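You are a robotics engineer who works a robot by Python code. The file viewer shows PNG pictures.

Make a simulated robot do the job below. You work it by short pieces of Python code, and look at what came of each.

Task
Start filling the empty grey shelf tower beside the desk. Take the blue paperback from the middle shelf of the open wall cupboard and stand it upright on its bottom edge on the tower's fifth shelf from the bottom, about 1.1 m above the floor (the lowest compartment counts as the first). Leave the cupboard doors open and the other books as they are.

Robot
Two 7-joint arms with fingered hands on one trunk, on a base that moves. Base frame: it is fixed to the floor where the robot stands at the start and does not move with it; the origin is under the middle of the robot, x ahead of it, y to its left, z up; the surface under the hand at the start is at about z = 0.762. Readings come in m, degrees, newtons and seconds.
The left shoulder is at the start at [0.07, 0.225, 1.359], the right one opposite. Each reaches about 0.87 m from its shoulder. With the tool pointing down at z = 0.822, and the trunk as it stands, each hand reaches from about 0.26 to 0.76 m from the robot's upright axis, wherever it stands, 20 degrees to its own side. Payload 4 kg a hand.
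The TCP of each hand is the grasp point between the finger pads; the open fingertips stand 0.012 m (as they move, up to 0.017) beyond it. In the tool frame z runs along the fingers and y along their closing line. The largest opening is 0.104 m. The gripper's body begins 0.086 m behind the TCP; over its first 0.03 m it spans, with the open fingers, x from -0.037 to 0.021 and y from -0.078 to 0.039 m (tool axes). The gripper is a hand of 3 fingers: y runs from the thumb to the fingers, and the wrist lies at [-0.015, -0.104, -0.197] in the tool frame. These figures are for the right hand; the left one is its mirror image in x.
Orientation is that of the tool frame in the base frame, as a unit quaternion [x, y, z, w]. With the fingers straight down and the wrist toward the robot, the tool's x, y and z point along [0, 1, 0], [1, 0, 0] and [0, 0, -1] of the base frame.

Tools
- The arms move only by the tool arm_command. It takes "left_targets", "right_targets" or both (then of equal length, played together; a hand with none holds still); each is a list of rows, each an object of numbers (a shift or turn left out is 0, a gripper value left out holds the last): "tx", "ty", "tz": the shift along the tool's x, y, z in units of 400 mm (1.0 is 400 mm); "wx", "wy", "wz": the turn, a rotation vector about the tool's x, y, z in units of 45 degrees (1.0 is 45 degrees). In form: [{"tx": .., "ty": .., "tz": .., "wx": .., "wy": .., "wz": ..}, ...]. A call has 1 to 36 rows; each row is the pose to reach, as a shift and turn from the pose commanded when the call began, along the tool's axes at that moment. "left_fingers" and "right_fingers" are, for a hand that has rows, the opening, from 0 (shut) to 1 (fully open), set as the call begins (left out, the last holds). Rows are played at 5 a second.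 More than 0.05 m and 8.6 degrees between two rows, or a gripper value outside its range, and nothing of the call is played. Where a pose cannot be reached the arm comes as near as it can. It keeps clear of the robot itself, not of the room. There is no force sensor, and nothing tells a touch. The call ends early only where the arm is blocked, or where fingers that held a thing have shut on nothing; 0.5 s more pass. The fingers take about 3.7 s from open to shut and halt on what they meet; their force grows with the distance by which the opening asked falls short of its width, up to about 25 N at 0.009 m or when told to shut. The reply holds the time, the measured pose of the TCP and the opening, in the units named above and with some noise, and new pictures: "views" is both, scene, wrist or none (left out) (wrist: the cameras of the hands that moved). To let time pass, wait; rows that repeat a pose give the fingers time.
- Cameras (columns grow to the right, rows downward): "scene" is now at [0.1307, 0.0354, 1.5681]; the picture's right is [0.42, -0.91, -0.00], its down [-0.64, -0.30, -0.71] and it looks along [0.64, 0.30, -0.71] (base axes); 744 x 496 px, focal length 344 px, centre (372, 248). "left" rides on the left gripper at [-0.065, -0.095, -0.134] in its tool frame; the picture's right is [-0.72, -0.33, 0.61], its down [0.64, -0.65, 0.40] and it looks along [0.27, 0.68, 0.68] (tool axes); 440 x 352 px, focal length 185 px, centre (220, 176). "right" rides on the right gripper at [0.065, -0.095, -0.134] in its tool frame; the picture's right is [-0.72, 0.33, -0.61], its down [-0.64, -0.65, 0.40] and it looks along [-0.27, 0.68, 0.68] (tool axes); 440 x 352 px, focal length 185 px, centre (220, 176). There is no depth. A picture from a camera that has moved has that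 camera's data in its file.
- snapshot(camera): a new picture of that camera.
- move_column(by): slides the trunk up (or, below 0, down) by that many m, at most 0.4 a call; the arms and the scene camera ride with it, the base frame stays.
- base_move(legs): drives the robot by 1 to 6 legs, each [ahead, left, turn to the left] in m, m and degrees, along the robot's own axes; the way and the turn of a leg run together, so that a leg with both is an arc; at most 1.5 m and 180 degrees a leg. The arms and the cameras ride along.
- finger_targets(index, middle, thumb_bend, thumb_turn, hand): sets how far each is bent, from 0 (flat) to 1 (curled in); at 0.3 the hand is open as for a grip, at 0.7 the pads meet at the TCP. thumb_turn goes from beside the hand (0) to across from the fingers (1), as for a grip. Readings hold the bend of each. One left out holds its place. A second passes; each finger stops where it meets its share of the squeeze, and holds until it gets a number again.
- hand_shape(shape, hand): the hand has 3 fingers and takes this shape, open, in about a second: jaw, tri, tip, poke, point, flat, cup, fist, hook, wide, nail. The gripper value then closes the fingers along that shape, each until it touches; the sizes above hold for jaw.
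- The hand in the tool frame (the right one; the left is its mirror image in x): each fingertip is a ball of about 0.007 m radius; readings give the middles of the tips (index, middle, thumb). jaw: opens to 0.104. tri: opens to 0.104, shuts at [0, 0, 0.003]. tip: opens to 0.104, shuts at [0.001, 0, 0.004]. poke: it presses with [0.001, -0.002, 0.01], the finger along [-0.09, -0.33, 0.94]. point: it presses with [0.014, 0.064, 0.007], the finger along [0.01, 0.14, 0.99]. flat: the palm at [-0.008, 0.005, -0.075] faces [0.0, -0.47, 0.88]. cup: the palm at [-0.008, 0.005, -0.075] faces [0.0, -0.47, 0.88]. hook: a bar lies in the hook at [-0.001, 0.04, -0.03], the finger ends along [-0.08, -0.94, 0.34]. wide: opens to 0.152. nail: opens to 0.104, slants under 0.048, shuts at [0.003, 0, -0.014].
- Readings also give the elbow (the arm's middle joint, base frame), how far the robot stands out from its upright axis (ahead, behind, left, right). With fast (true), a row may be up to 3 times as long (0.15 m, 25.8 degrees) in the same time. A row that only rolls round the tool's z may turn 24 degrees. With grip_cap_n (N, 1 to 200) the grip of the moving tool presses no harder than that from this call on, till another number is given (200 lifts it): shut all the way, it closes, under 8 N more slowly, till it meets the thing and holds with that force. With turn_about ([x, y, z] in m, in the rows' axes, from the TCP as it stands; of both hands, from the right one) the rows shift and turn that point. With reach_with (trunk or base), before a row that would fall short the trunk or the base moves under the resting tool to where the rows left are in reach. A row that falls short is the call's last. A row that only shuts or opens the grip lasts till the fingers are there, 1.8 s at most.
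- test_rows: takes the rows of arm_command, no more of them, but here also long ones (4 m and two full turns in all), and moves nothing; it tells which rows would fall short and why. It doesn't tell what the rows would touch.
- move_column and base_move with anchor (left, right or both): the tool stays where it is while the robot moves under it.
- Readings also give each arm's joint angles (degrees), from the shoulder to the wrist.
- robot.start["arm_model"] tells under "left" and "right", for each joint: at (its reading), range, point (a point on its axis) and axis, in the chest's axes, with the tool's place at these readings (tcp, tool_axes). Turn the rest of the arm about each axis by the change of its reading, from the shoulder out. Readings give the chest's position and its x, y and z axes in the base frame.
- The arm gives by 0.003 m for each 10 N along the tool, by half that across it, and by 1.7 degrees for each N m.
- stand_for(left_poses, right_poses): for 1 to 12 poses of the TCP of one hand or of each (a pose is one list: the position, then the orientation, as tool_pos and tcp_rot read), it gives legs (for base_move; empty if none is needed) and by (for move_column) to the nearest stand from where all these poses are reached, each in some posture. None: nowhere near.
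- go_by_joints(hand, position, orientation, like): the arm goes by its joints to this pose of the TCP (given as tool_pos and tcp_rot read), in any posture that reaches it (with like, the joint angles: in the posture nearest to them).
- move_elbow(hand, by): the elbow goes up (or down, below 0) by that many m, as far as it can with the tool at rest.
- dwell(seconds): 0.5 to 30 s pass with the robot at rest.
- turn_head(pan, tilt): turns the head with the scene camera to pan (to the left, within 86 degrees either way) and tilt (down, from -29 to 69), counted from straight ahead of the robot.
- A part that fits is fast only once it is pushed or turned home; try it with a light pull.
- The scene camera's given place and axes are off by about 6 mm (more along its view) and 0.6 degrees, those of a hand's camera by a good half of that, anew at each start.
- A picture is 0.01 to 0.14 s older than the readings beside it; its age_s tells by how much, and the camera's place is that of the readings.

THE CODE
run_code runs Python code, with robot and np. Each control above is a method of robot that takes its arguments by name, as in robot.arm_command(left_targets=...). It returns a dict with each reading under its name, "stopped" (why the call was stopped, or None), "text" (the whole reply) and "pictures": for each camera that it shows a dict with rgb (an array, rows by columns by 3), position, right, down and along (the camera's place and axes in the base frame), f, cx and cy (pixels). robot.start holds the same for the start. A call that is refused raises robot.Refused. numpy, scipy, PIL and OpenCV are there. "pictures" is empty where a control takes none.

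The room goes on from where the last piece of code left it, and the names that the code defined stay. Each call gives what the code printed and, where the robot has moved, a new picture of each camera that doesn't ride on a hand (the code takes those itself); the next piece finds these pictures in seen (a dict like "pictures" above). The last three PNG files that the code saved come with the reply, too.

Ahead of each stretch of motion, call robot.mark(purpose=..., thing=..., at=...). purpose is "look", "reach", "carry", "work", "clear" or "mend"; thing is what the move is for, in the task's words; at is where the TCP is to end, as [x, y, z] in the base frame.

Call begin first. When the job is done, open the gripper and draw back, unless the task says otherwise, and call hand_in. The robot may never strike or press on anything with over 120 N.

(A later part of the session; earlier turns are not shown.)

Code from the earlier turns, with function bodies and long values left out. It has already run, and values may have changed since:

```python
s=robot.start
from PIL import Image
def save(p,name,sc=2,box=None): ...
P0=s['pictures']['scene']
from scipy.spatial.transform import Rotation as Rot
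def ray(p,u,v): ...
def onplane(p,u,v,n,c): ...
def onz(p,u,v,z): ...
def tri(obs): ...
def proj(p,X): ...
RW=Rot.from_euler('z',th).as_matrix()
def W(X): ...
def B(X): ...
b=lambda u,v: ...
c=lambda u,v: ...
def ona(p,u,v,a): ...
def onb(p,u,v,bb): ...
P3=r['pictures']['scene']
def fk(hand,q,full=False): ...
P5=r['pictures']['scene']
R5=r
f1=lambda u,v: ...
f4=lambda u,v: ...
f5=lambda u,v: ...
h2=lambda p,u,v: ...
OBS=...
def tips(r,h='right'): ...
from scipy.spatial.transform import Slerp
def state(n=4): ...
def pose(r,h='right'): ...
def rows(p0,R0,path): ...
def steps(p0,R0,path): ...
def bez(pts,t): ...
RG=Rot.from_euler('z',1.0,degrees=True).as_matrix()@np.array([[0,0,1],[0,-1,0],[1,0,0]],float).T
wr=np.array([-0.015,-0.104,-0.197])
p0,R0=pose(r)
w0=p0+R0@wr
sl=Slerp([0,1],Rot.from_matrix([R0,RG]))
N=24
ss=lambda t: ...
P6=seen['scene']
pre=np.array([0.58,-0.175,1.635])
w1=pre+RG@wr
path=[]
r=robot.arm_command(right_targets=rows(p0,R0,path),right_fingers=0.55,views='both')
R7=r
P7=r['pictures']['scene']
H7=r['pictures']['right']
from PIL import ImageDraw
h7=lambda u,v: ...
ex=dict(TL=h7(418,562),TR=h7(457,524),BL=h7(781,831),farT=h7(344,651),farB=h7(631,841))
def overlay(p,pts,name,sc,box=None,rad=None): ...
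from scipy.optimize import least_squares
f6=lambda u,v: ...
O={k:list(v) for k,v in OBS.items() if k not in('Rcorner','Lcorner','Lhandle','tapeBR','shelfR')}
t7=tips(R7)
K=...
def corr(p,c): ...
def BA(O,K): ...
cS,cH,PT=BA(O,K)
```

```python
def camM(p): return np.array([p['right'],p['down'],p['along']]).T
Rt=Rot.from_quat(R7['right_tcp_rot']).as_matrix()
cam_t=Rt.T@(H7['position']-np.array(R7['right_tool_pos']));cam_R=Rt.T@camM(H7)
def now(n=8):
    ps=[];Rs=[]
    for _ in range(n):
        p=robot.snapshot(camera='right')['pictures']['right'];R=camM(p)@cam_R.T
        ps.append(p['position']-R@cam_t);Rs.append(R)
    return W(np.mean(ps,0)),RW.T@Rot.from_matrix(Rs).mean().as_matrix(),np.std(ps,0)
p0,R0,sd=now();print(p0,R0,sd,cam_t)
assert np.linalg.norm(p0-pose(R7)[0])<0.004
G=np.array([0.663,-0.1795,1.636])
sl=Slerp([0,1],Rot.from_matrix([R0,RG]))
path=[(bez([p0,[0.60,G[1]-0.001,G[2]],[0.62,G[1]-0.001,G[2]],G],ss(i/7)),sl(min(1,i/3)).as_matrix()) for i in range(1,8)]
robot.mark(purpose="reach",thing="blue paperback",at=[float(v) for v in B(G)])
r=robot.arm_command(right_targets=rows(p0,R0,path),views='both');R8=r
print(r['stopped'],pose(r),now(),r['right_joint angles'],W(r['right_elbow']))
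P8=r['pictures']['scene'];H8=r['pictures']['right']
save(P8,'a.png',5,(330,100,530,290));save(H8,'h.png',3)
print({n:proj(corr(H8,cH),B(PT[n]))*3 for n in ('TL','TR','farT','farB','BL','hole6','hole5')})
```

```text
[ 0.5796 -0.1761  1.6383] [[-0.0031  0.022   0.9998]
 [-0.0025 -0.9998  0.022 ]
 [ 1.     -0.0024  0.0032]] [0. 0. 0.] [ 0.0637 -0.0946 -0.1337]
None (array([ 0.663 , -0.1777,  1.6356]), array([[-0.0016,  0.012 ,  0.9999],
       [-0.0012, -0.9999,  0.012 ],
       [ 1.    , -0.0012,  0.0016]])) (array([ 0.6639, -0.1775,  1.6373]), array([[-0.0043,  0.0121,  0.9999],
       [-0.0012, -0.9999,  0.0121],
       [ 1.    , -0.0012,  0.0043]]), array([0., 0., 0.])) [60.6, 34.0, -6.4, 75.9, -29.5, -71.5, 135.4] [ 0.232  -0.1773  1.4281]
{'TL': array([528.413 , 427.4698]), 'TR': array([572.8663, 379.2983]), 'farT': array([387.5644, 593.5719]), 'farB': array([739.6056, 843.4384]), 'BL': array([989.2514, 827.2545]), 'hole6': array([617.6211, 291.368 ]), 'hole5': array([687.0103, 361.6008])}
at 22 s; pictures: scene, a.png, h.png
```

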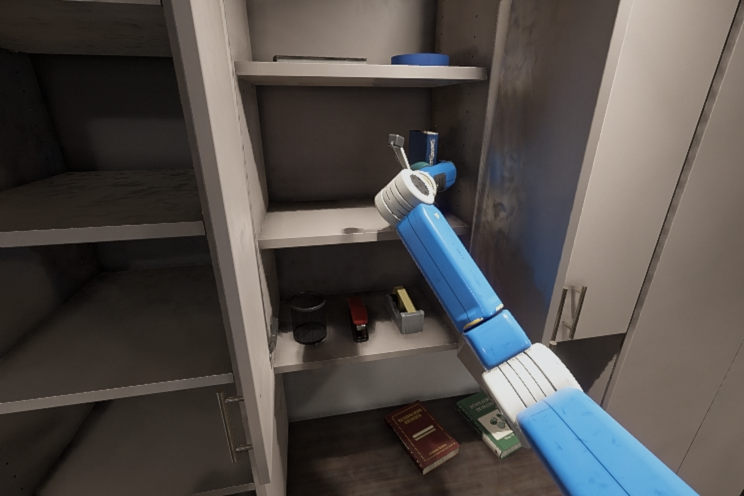

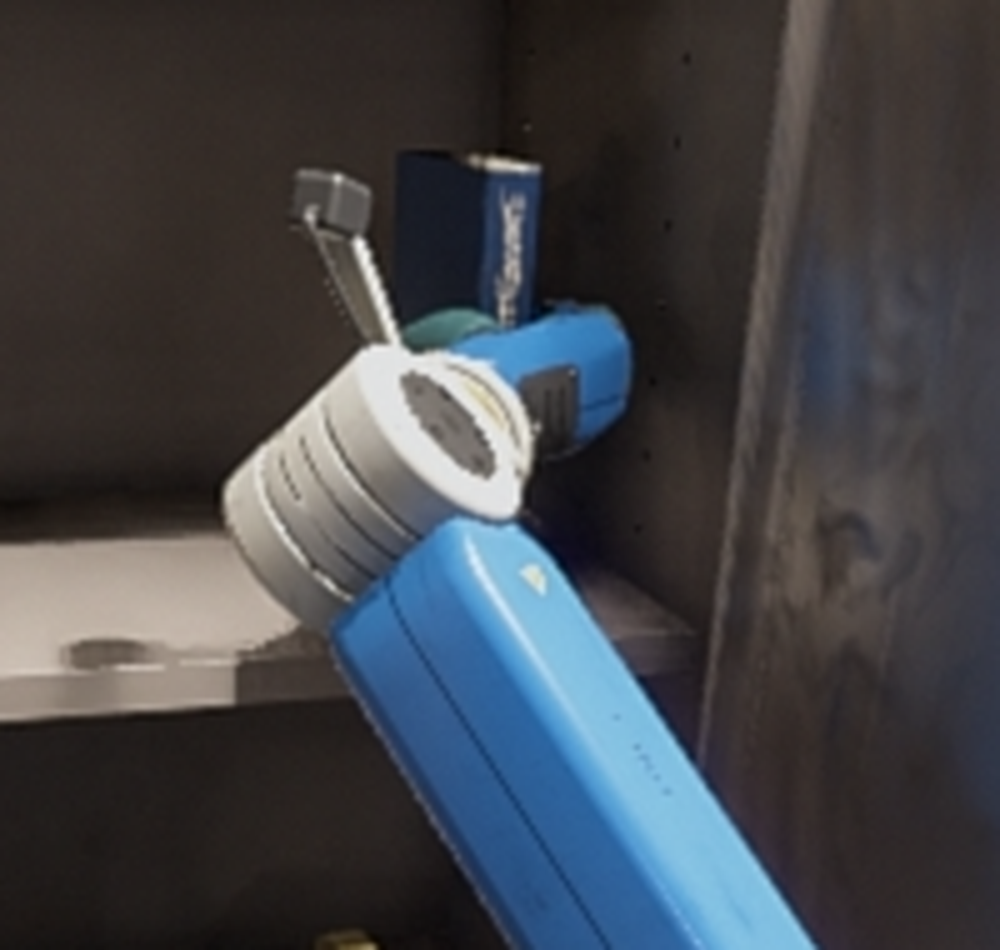

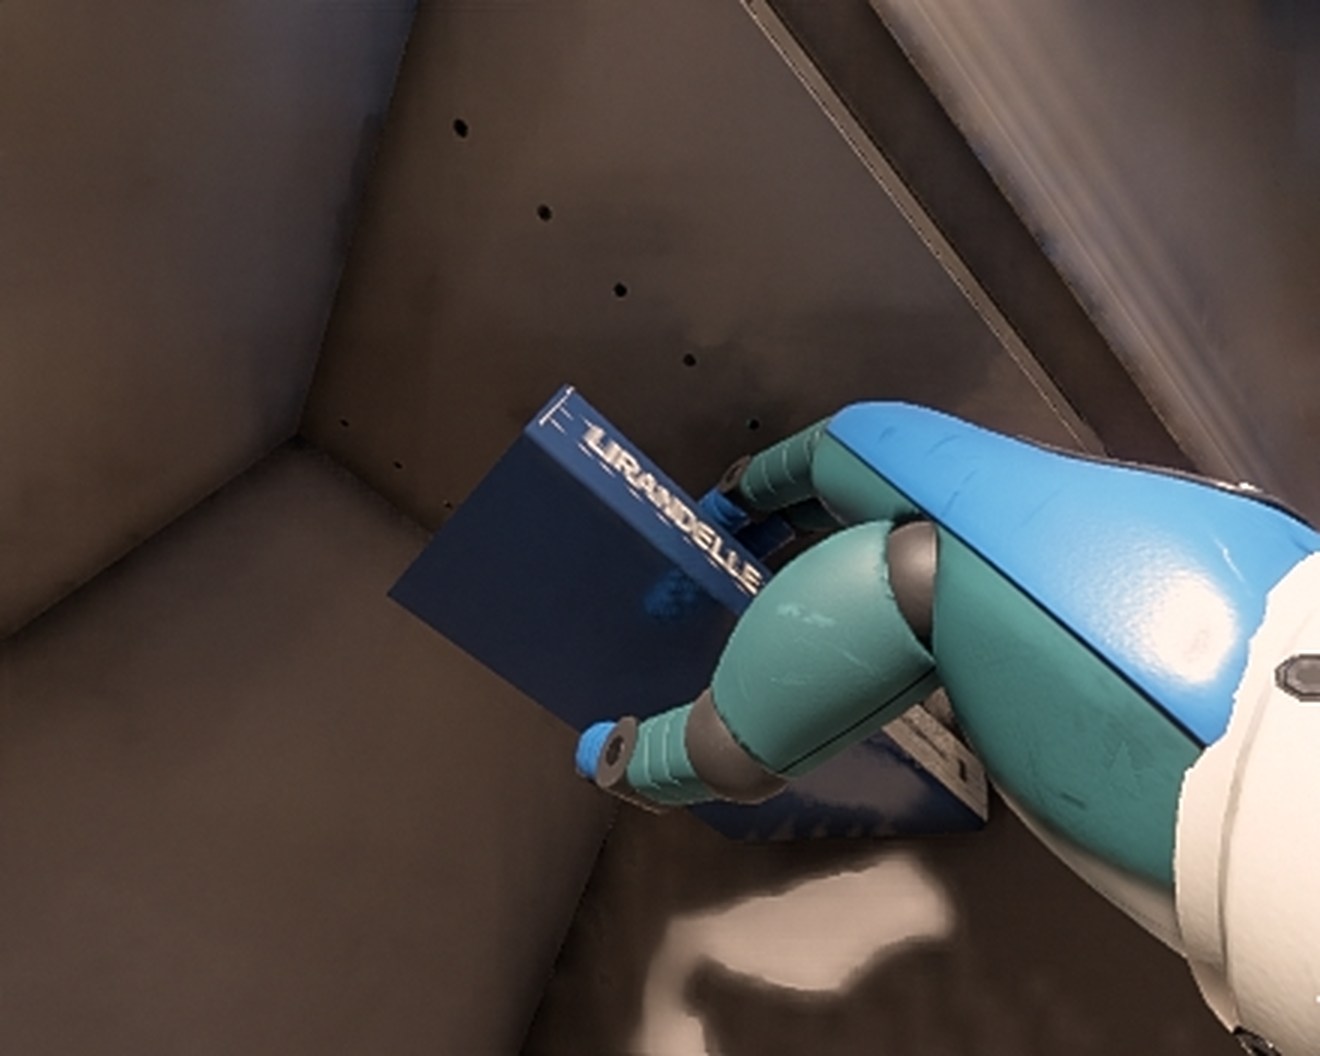

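```python
h8=lambda u,v:(H8,u/3,v/3)
for n,o in dict(TL=h8(525,432),TR=h8(570,383),farT=h8(387,595),farB=h8(734,842),BL=h8(987,824),hole6=h8(620,290),hole5=h8(689,360),hole4=h8(753,424)).items(): O[n].append(o)
O['hole7']=[h7(455,373),h8(544,213),f4(640,5)]
O['hole8']=[h7(390,315),h8(460,128)]
cS,cH,PT=BA(O,K)
print([W(t) for t in tips(R8)])
```

```text
cost 180.92994826889822 125 scene [-0.0034  0.0015 -0.001  -0.0012  0.0019 -0.0009] hand [-0.0039 -0.0021 -0.0006  0.0011  0.0009  0.0045]
TL [ 0.6215 -0.1696  1.7071] [0.0019 0.0012 0.0008]
TR [ 0.621  -0.1911  1.7071] [0.0019 0.0012 0.0008]
WL [ 0.6256 -0.1727  1.5943] [0.0035 0.0014 0.001 ]
WR [ 0.6216 -0.1912  1.5945] [0.0037 0.0016 0.001 ]
BL [ 0.6212 -0.1714  1.5309] [0.0019 0.0011 0.0011]
BR [ 0.6218 -0.1911  1.5305] [0.004  0.0017 0.0013]
logo [ 0.6241 -0.182   1.5438] [0.0038 0.0016 0.0012]
farT [ 0.7289 -0.1682  1.7071] [0.0032 0.0013 0.0009]
farB [ 0.7289 -0.168   1.5308] [0.0026 0.0012 0.0012]
hole1 [ 0.6316 -0.2535  1.5557] [0.0043 0.0022 0.0012]
hole2 [ 0.634  -0.2546  1.5877] [0.0042 0.0022 0.0011]
hole5 [ 0.6306 -0.2529  1.6837] [0.0019 0.0014 0.0008]
shelfL [0.5788 0.1648 1.5288] [0.0037 0.0012 0.0014]
Rdot [ 0.3451 -0.2565  1.2756] [0.0027 0.0025 0.0036]
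tapeTL [ 0.719  -0.1484  1.3104] [0.0052 0.0015 0.0027]
hole6 [ 0.6307 -0.2531  1.7156] [0.002  0.0015 0.0008]
hole4 [ 0.6303 -0.2529  1.6517] [0.0019 0.0014 0.0009]
hole7 [ 0.6342 -0.2579  1.7476] [0.0021 0.0016 0.0009]
hole8 [ 0.6316 -0.2548  1.7796] [0.0023 0.0022 0.0012]
[array([ 0.6668, -0.2133,  1.6415]), array([ 0.6684, -0.2125,  1.6243]), array([ 0.6665, -0.1411,  1.636 ])]
at 22 s; pictures: none, as the robot has not moved
```

```python
O['hole7']=O['hole7'][:2]
r=robot.arm_command(right_targets=[dict(ty=0.0025/0.4)]*8,right_fingers=0,views='both');R9=r
print(r['text']);print(pose(r),[W(t) for t in tips(r)])
P9=r['pictures']['scene'];H9=r['pictures']['right']
save(P9,'a.png',5,(330,100,530,290));save(H9,'h.png',3)
print({n:proj(corr(H9,cH),B(PT[n]))*3 for n in ('TL','TR','farT','farB','BL','hole6','hole5')})
```

```text
clock: 24.2
left_tool_pos: [0.1367, 0.4403, 1.128]
left_tcp_rot: [0.54, 0.842, 0.0, -0.001]
left_grip_width: 0.1037
left_shape: jaw
left_bend: [0.3, 0.3, 0.3, 0.97]
left_fingertips: [[-0.0061, 0.0575, 0.0028], [0.0109, 0.0593, 0.0046], [0.0001, -0.0586, 0.0016]]
left_joint angles: [-1.0, 18.0, -9.7, 123.8, 8.1, -83.0, 17.6]
left_elbow: [-0.2608, 0.3744, 1.204]
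right_tool_pos: [0.6878, -0.0027, 1.6375]
right_tcp_rot: [0.699, 0.096, 0.702, -0.097]
right_grip_width: 0.0149
right_shape: jaw
right_bend: [0.66, 0.66, 0.62, 1.0]
right_fingertips: [[0.0008, 0.0121, 0.004], [-0.0121, 0.0131, 0.0035], [-0.0008, -0.0172, 0.0035]]
right_joint angles: [60.5, 34.3, -6.2, 75.9, -29.4, -71.2, 135.3]
right_elbow: [0.2697, -0.1181, 1.4255]
right joints allow a turn about the tool's z of: [190.0, -210.0]
trunk travel left (down, up): [-0.924, 0.016]
robot x, y, heading: [-0.2144, 0.047, 24.5]
stands out: [0.815, 0.334, 0.384, 0.468]
chest position: [-0.2083, 0.0463, 1.508]
chest axes: [[0.9091, 0.4165, -0.0024], [-0.4165, 0.9091, 0.0004], [0.0023, 0.0006, 1.0]]
head pan, tilt: [-22.0, 21.9]
(array([ 0.6637, -0.1806,  1.6375]), array([[-0.0044,  0.012 ,  0.9999],
       [-0.0009, -0.9999,  0.012 ],
       [ 1.    , -0.0008,  0.0044]])) [array([ 0.6678, -0.1927,  1.6383]), array([ 0.6674, -0.1937,  1.6254]), array([ 0.667 , -0.1634,  1.6367])]
{'TL': array([519.9957, 443.6022]), 'TR': array([566.3683, 392.1875]), 'farT': array([382.7846, 604.3091]), 'farB': array([736.0387, 852.5345]), 'BL': array([991.4275, 840.3298]), 'hole6': array([617.262 , 295.8113]), 'hole5': array([687.7383, 366.8006])}
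at 24 s; pictures: scene, a.png, h.png
```

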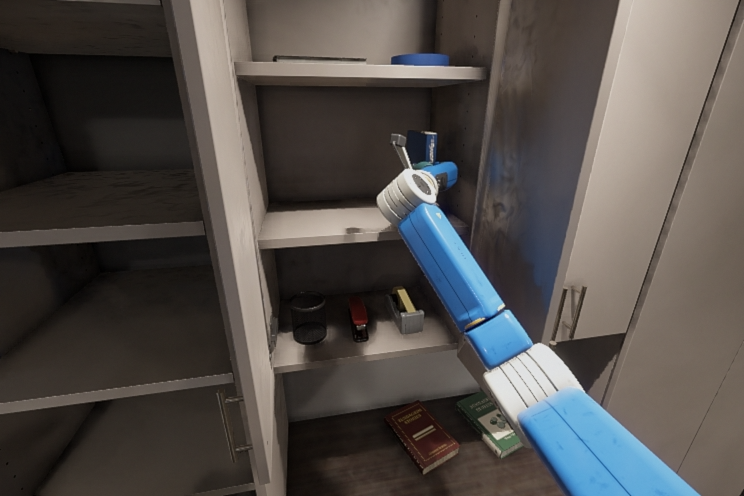

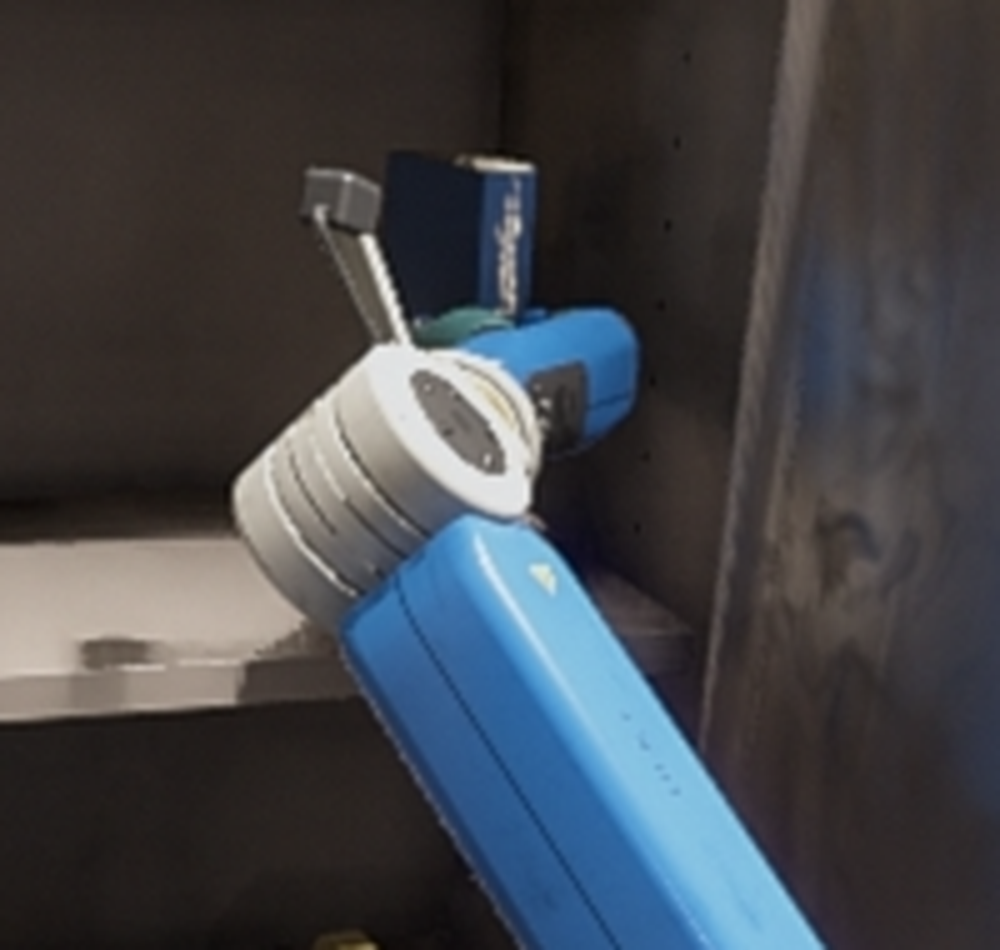

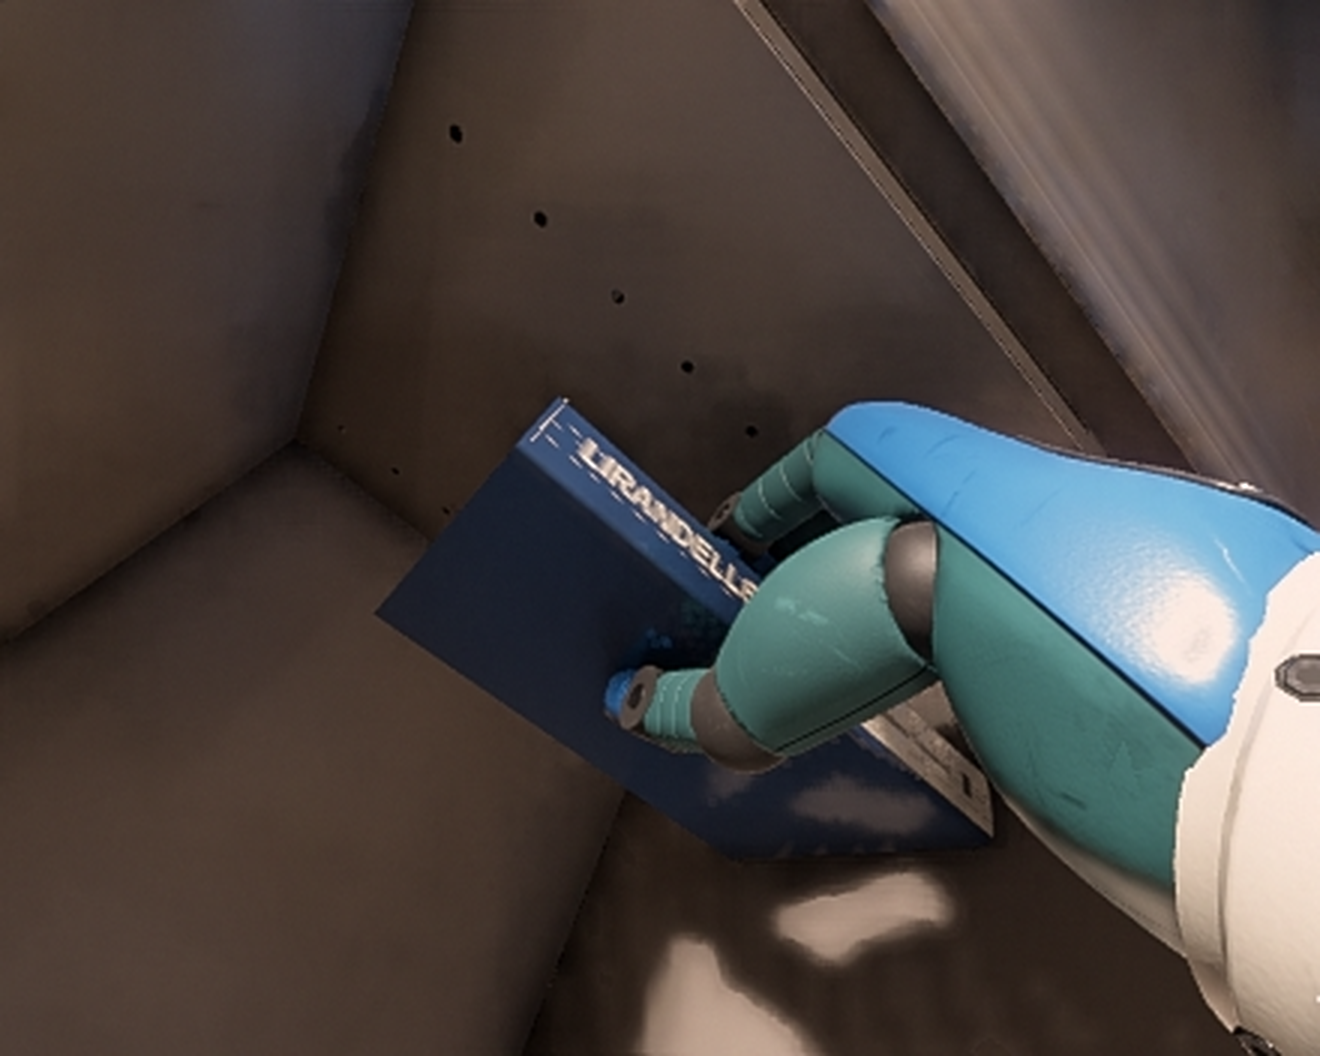

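```python
P3c=corr(P3,cS)
print(W(P3c['position']))
J=[onb(P3c,u/2,v/2,1.58) for u,v in [(510,0),(594,608)]];print(J)
print([ona(P3c,u/2,v/2,J[0][0]) for u,v in [(652,0),(686,598)]])
L9=robot.snapshot(camera='left')['pictures']['left'];save(L9,'l.png',3)
print(W(L9['position']))
```

```text
[0.0846 0.0735 1.591 ]
[array([0.2837, 1.58  , 1.7376]), array([0.2821, 1.58  , 0.3921])]
[array([0.2837, 0.7327, 1.6595]), array([0.2837, 0.7275, 1.0501])]
[0.163  0.3093 1.2619]
at 24 s; pictures: l.png
```

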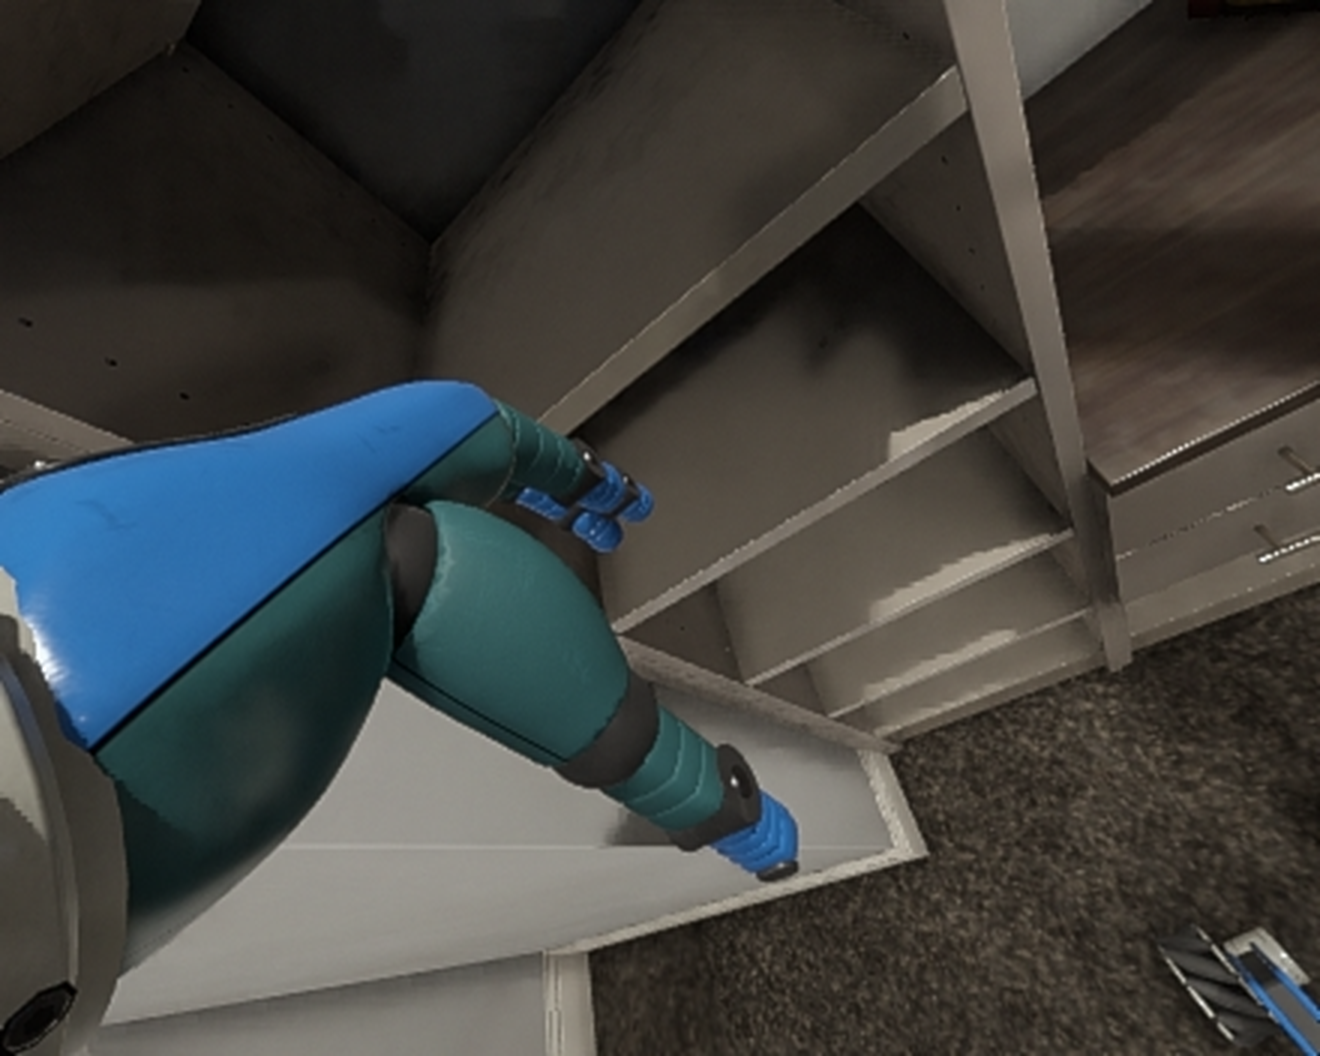

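```python
l9=lambda u,v:(L9,u/3,v/3)
print('pier',[W(onz(*l9(u,v),0)) for u,v in [(927,857),(590,952),(893,752),(1110,672),(1130,663)]])
for a in (0.42,0.43):
    print(a,'R',[ona(*l9(u,v),a) for u,v in [(956,66),(1031,378),(1071,529),(1088,608),(1100,650)]])
    print(a,'L',[ona(*l9(u,v),a) for u,v in [(538,419),(611,625),(745,683),(830,716),(880,737)]])
    print(a,'P5',[ona(corr(P5,cS),u/2,v/2,a) for u,v in [(0,921),(486,846),(0,617),(433,577),(0,644)]])
    print(a,'P0',[ona(corr(P0,cS),u/2,v/2,a) for u,v in [(135,550),(490,612),(0,288),(365,330)]])
def ik(p,R,r,q0):
    C=np.array(r['chest axes']).T;c0=np.array(r['chest position'])
    pc=C.T@(B(p)-c0);Rc=C.T@RW@R
    def f(q):
        a,b_,_=fk('right',q);return np.r_[(a-pc)*1000,Rot.from_matrix(b_.T@Rc).as_rotvec()*300,(q-q0)*0.01]
    so=least_squares(f,np.array(q0,float));_,_,pts=fk('right',so.x)
    return so.x.round(0),W(C@pts[3]+c0),so.cost
def base(r):
    x,y,h=r['robot x, y, heading'];return W([x,y,0]),h-15
b0,h0=base(R9);print(b0,h0)
Rz=lambda d:Rot.from_euler('z',d,degrees=True).as_matrix()
def back(p,R,b1,h1): # pose now that becomes (p,R) at stand (b1,h1)
    M=Rz(h0-h1);return b0+M@(np.array(p)-b1),M@R
for b1,h1 in [(np.array([-0.25,0.52,0]),22),(np.array([-0.25,0.46,0]),20),(np.array([-0.27,0.42,0]),15)]:
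    print(b1,h1,'left tips',b1+Rz(h1)@[0.556,0.2,0],'left elbow',b1+Rz(h1)@[0.096,0.385,0],'rsh',b1+Rz(h1)@[0.07,-0.225,0])
    for T in ([0.22,0.38,1.24],[0.53,0.38,1.215]):
        p,R=back(T,RG,b1,h1);print('  ',p,'wrist in robot',Rz(-h0)@(p+R@wr-b0),ik(p,R,R9,R9['right_joint angles']))
```

```text
pier [array([0.2527, 0.6444, 0.    ]), array([0.2743, 1.5236, 0.    ]), array([0.4394, 0.6193, 0.    ]), array([0.4291, 0.2071, 0.    ]), array([0.4307, 0.1733, 0.    ])]
0.42 R [array([0.42  , 0.2055, 1.1116]), array([0.42  , 0.2089, 0.9004]), array([0.42  , 0.2099, 0.652 ]), array([0.42  , 0.215 , 0.4092]), array([0.42  , 0.2155, 0.2001])]
0.42 L [array([0.42  , 0.4486, 1.1164]), array([0.42  , 0.5778, 0.9151]), array([0.42  , 0.58  , 0.6753]), array([0.42  , 0.5749, 0.4363]), array([0.42  , 0.5741, 0.2233])]
0.42 P5 [array([0.42  , 0.5532, 1.118 ]), array([0.42  , 0.211 , 1.1095]), array([0.42  , 0.4683, 1.3692]), array([0.42  , 0.2127, 1.3682]), array([0.42  , 0.4748, 1.35  ])]
0.42 P0 [array([0.42  , 0.5786, 1.1214]), array([0.42  , 0.2613, 1.1085]), array([0.42  , 0.4895, 1.3715]), array([0.42  , 0.2615, 1.3679])]
0.43 R [array([0.43  , 0.2015, 1.1058]), array([0.43  , 0.205 , 0.8863]), array([0.43  , 0.206 , 0.6283]), array([0.43  , 0.2113, 0.376 ]), array([0.43  , 0.2119, 0.1588])]
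0.43 L [array([0.43  , 0.454 , 1.1107]), array([0.43  , 0.5883, 0.9016]), array([0.43  , 0.5905, 0.6525]), array([0.43  , 0.5852, 0.4042]), array([0.43  , 0.5844, 0.1829])]
0.43 P5 [array([0.43  , 0.5631, 1.1075]), array([0.43  , 0.2136, 1.0989]), array([0.43  , 0.4764, 1.3641]), array([0.43  , 0.2153, 1.3631]), array([0.43  , 0.483 , 1.3445])]
0.43 P0 [array([0.43  , 0.5987, 1.1059]), array([0.43  , 0.2703, 1.0925]), array([0.43  , 0.5064, 1.3647]), array([0.43  , 0.2704, 1.361 ])]
[-0.1949  0.1009  0.    ] 9.5
[-0.25  0.52  0.  ] 22 left tips [0.1906 0.9137 0.    ] left elbow [-0.3052  0.9129  0.    ] rsh [-0.1008  0.3376  0.    ]
   [ 0.2336 -0.1375  1.24  ] wrist in robot [ 0.2367 -0.1382  1.225 ] (array([ -11.,   33.,  -46.,  126.,  -77., -109.,  176.]), array([-0.101 , -0.2734,  1.2314]), np.float64(0.7315997386845273))
   [ 0.5363 -0.2046  1.215 ] wrist in robot [ 0.5241 -0.2543  1.2   ] (array([ 21.,  26., -24.,  76., -58., -78., 184.]), array([ 0.0804, -0.2069,  1.2478]), np.float64(0.26008243598009545))
[-0.25  0.46  0.  ] 20 left tips [0.2041 0.8381 0.    ] left elbow [-0.2915  0.8546  0.    ] rsh [-0.1073  0.2725  0.    ]
   [ 0.2526 -0.0634  1.24  ] wrist in robot [ 0.2619 -0.0735  1.225 ] (array([  -1.,   25.,  -53.,  119.,  -80., -114.,  171.]), array([-0.0539, -0.2218,  1.2085]), np.float64(0.6793167520885537))
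   [ 0.5574 -0.1199  1.215 ] wrist in robot [ 0.5532 -0.1795  1.2   ] (array([ 29.,  19., -30.,  67., -60., -82., 185.]), array([ 0.1134, -0.1551,  1.2554]), np.float64(0.26822988627399363))
[-0.27  0.42  0.  ] 15 left tips [0.2153 0.7571 0.    ] left elbow [-0.2769  0.8167  0.    ] rsh [-0.1442  0.2208  0.    ]
   [0.289  0.0141 1.24  ] wrist in robot [ 0.297  -0.0169  1.225 ] (array([   9.,   17.,  -57.,  110.,  -77., -113.,  170.]), array([-0.007 , -0.1684,  1.2019]), np.float64(0.596606004886688))
   [ 0.5976 -0.0156  1.215 ] wrist in robot [ 0.5964 -0.0971  1.2   ] (array([ 42.,   9., -34.,  46., -60., -80., 192.]), array([ 0.1561, -0.0728,  1.29  ]), np.float64(0.3422668858635858))
at 24 s; pictures: none, as the robot has not moved
```

```python
p0,R0=pose(R9)
def carry(Cp,n=22):
    path=[(p0+[0,0,0.006],R0),(p0+[-0.002,0.001,0.014],R0),(p0+[-0.010,0.003,0.020],R0)]
    st=path[-1][0]
    pts=[bez([st,[0.42,-0.16,1.67],[0.36,-0.15,1.66],Cp],t) for t in np.linspace(0,1,200)]
    L=np.r_[0,np.cumsum(np.linalg.norm(np.diff(pts,axis=0),axis=1))]
    for i in range(1,n+1):
        l=ss(i/n)*L[-1];path.append((np.array([np.interp(l,L,np.array(pts)[:,k]) for k in range(3)]),R0))
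    return path
for Cp in ([0.30,-0.16,1.42],[0.33,-0.16,1.42],[0.33,-0.16,1.50],[0.33,-0.19,1.45],[0.30,-0.20,1.40]):
    Cp=np.array(Cp);path=carry(Cp)
    print(Cp,ik(Cp,R0,R9,R9['right_joint angles']),ik(Cp+[0.31,0,-0.02],R0,R9,R9['right_joint angles']))
    print(robot.test_rows(right_targets=rows(p0,R0,path+[(Cp+[0.32,0,0],R0),(Cp+[0.32,0,-0.03],R0)]))['text'])
```

```text
[ 0.3  -0.16  1.42] (array([ -5.,  34., -19., 150., -55., -93., 144.]), array([-0.0602, -0.2788,  1.2356]), np.float64(0.5623402201417145)) (array([ 33.,  29., -14.,  87., -45., -69., 158.]), array([ 0.1396, -0.2019,  1.2911]), np.float64(0.08571558281304179))
right hand would fall short: row 17, 18, 19, 20, 21, 22, 23, 24, 25, 26 (row 17: joint 4 at its end (1 is at the shoulder); short by 0.018 m and 0.0 degrees; another posture of the arm reaches the last pose; with reach_with the robot looks for a place from which the rows are in reach)
right fingertips at the last pose, as now bent (base frame): [[0.645, -0.007, 1.389], [0.646, -0.008, 1.376], [0.636, 0.022, 1.387]]
[ 0.33 -0.16  1.42] (array([ -2.,  33., -17., 145., -52., -91., 144.]), array([-0.0386, -0.2707,  1.2336]), np.float64(0.49016126002636456)) (array([ 38.,  28., -14.,  79., -45., -66., 160.]), array([ 0.1592, -0.1905,  1.3066]), np.float64(0.07675123312997922))
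right hand would fall short: row 18, 19, 20, 21, 22, 23, 24, 25 (row 18: joint 4 at its end (1 is at the shoulder); short by 0.027 m and 0.0 degrees; another posture of the arm reaches the last pose; with reach_with the robot looks for a place from which the rows are in reach)
right fingertips at the last pose, as now bent (base frame): [[0.674, 0.001, 1.389], [0.674, 0.0, 1.376], [0.665, 0.03, 1.387]]
[ 0.33 -0.16  1.5 ] (array([  12.,   31.,  -10.,  151.,  -44., -100.,  128.]), array([ 0.0367, -0.2508,  1.2451]), np.float64(0.454915728779469)) (array([ 43.,  30., -11.,  83., -39., -70., 150.]), array([ 0.1799, -0.1895,  1.3317]), np.float64(0.03612234061189082))
right hand would fall short: row 19, 20, 21, 22, 23, 24, 25 (row 19: joint 4 at its end (1 is at the shoulder); short by 0.009 m and 0.0 degrees; another posture of the arm reaches the last pose; with reach_with the robot looks for a place from which the rows are in reach)
right fingertips at the last pose, as now bent (base frame): [[0.675, 0.001, 1.469], [0.675, 0.0, 1.456], [0.665, 0.03, 1.467]]
[ 0.33 -0.19  1.45] (array([ -2.,  31.,  -7., 149., -44., -88., 137.]), array([-0.0409, -0.2692,  1.2324]), np.float64(0.48583114890067913)) (array([ 37.,  31., -10.,  81., -41., -65., 155.]), array([ 0.1597, -0.2054,  1.3138]), np.float64(0.05877429545565926))
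right hand would fall short: row 18, 19, 20, 21, 22, 23, 24, 25 (row 18: joint 4 at its end (1 is at the shoulder); short by 0.016 m and 0.0 degrees; another posture of the arm reaches the last pose; with reach_with the robot looks for a place from which the rows are in reach)
right fingertips at the last pose, as now bent (base frame): [[0.682, -0.028, 1.419], [0.682, -0.029, 1.406], [0.673, 0.001, 1.417]]
[ 0.3 -0.2  1.4] (array([-15.,  32., -10., 149., -51., -82., 149.]), array([-0.1165, -0.2847,  1.2395]), np.float64(0.5925448488448749)) (array([ 29.,  31., -11.,  86., -44., -64., 160.]), array([ 0.1248, -0.2204,  1.286 ]), np.float64(0.09882096506744689))
right hand would fall short: row 16, 17, 18, 19, 20, 21, 22, 23, 24, 25, 26 (row 16: joint 4 at its end (1 is at the shoulder); short by 0.003 m and 0.0 degrees; another posture of the arm reaches the last pose; with reach_with the robot looks for a place from which the rows are in reach)
right fingertips at the last pose, as now bent (base frame): [[0.656, -0.046, 1.369], [0.656, -0.047, 1.356], [0.646, -0.017, 1.367]]
at 24 s; pictures: scene
```

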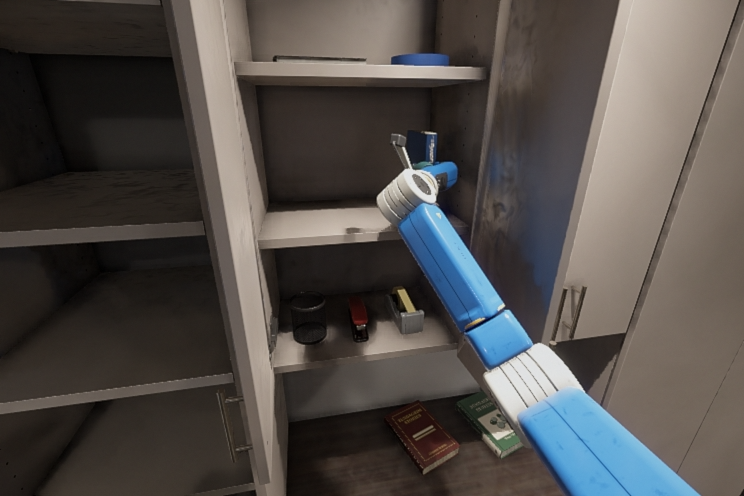

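```python
def carry(Cp,n=18):
    path=[(p0+[0,0,0.006],R0),(p0+[-0.002,0.001,0.014],R0),(p0+[-0.010,0.003,0.021],R0)]
    st=path[-1][0]
    pts=[bez([st,[0.46,-0.16,1.675],[0.40,-0.16,1.68],[0.43,-0.165,1.47],Cp],t) for t in np.linspace(0,1,200)]
    L=np.r_[0,np.cumsum(np.linalg.norm(np.diff(pts,axis=0),axis=1))]
    for i in range(1,n+1):
        l=ss(i/n)*L[-1];path.append((np.array([np.interp(l,L,np.array(pts)[:,k]) for k in range(3)]),R0))
    return path
Cp=np.array([0.345,-0.17,1.385]);path=carry(Cp)
for p,_ in path: print(p,'far bottom',p+[0.066,0,-0.1065])
print(steps(p0,R0,path))
print(ik(Cp,R0,R9,R9['right_joint angles']),ik(Cp+[0.30,0,-0.025],R0,R9,R9['right_joint angles']))
print(robot.test_rows(right_targets=rows(p0,R0,path+[(Cp+[0.31,0,0],R0),(Cp+[0.31,0,-0.035],R0)]))['text'])
```

```text
[ 0.6637 -0.1806  1.6435] far bottom [ 0.7297 -0.1806  1.537 ]
[ 0.6617 -0.1796  1.6515] far bottom [ 0.7277 -0.1796  1.545 ]
[ 0.6537 -0.1776  1.6585] far bottom [ 0.7197 -0.1776  1.552 ]
[ 0.6382 -0.1762  1.6598] far bottom [ 0.7042 -0.1762  1.5533]
[ 0.6189 -0.1745  1.6614] far bottom [ 0.6849 -0.1745  1.5549]
[ 0.596  -0.1726  1.663 ] far bottom [ 0.662  -0.1726  1.5565]
[ 0.5702 -0.1705  1.6642] far bottom [ 0.6362 -0.1705  1.5577]
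[ 0.5418 -0.1683  1.6641] far bottom [ 0.6078 -0.1683  1.5576]
[ 0.5117 -0.1662  1.661 ] far bottom [ 0.5777 -0.1662  1.5545]
[ 0.4812 -0.1644  1.6519] far bottom [ 0.5472 -0.1644  1.5454]
[ 0.4544 -0.1632  1.6333] far bottom [ 0.5204 -0.1632  1.5268]
[ 0.4348 -0.163   1.6063] far bottom [ 0.5008 -0.163   1.4998]
[ 0.4216 -0.1633  1.5757] far bottom [ 0.4876 -0.1633  1.4692]
[ 0.4118 -0.164   1.5443] far bottom [ 0.4778 -0.164   1.4378]
[ 0.4034 -0.1649  1.5135] far bottom [ 0.4694 -0.1649  1.407 ]
[ 0.3952 -0.1658  1.4843] far bottom [ 0.4612 -0.1658  1.3778]
[ 0.3864 -0.1667  1.4572] far bottom [ 0.4524 -0.1667  1.3507]
[ 0.3767 -0.1677  1.4332] far bottom [ 0.4427 -0.1677  1.3267]
[ 0.3662 -0.1686  1.4128] far bottom [ 0.4322 -0.1686  1.3063]
[ 0.3552 -0.1694  1.3967] far bottom [ 0.4212 -0.1694  1.2902]
[ 0.345 -0.17   1.385] far bottom [ 0.411  -0.17    1.2785]
(np.float64(0.03336508772472579), np.float64(0.0))
(array([ -5.,  33., -17., 140., -53., -86., 151.]), array([-0.0574, -0.2769,  1.2347]), np.float64(0.47559508313185317)) (array([ 36.,  28., -16.,  74., -48., -63., 167.]), array([ 0.1533, -0.1923,  1.3009]), np.float64(0.10628458809877865))
every row is in reach
right fingertips at the last pose, as now bent (base frame): [[0.681, -0.008, 1.349], [0.682, -0.009, 1.336], [0.672, 0.021, 1.347]]
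at 24 s; pictures: scene
```

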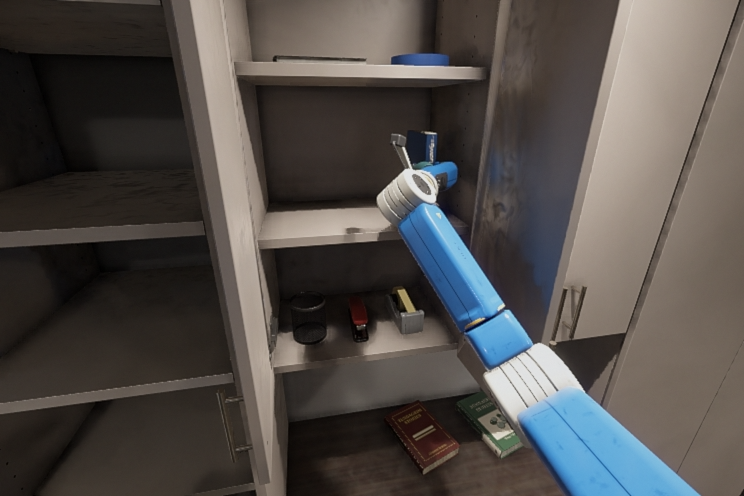

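```python
robot.mark(purpose="carry",thing="blue paperback",at=[float(v) for v in B([0.52,0.38,1.215])])
r=robot.arm_command(right_targets=rows(p0,R0,path),views='both');R10=r
print(r['text']);print(pose(r))
P10=r['pictures']['scene'];H10=r['pictures']['right']
save(P10,'a.png',2);save(H10,'h.png',3)
```

```text
clock: 28.9
left_tool_pos: [0.1366, 0.44, 1.1281]
left_tcp_rot: [0.54, 0.842, 0.0, -0.001]
left_grip_width: 0.1037
left_shape: jaw
left_bend: [0.3, 0.3, 0.3, 0.97]
left_fingertips: [[-0.0061, 0.0575, 0.0028], [0.0109, 0.0593, 0.0046], [0.0001, -0.0586, 0.0016]]
left_joint angles: [-0.9, 18.0, -9.7, 123.5, 8.1, -82.9, 17.5]
left_elbow: [-0.2574, 0.3759, 1.203]
right_tool_pos: [0.3717, -0.0767, 1.3837]
right_tcp_rot: [0.701, 0.098, 0.7, -0.096]
right_grip_width: 0.0116
right_shape: jaw
right_bend: [0.66, 0.66, 0.62, 1.0]
right_fingertips: [[0.0039, 0.012, 0.0042], [-0.0111, 0.0124, 0.0039], [-0.0007, -0.0194, 0.0038]]
right_joint angles: [-5.4, 34.4, -17.2, 141.0, -52.8, -87.1, 151.3]
right_elbow: [0.0151, -0.2875, 1.2394]
right joints allow a turn about the tool's z of: [10.0, -240.0]
trunk travel left (down, up): [-0.924, 0.016]
robot x, y, heading: [-0.2144, 0.047, 24.5]
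stands out: [0.558, 0.334, 0.383, 0.472]
chest position: [-0.2097, 0.0454, 1.5082]
chest axes: [[0.9091, 0.4166, -0.0013], [-0.4166, 0.9091, 0.0006], [0.0014, 0.0, 1.0]]
head pan, tilt: [-22.0, 21.9]
(array([ 0.3392, -0.1703,  1.3837]), array([[ 0.0018,  0.0134,  0.9999],
       [ 0.0026, -0.9999,  0.0134],
       [ 1.    ,  0.0026, -0.0018]]))
at 29 s; pictures: scene, a.png, h.png
```

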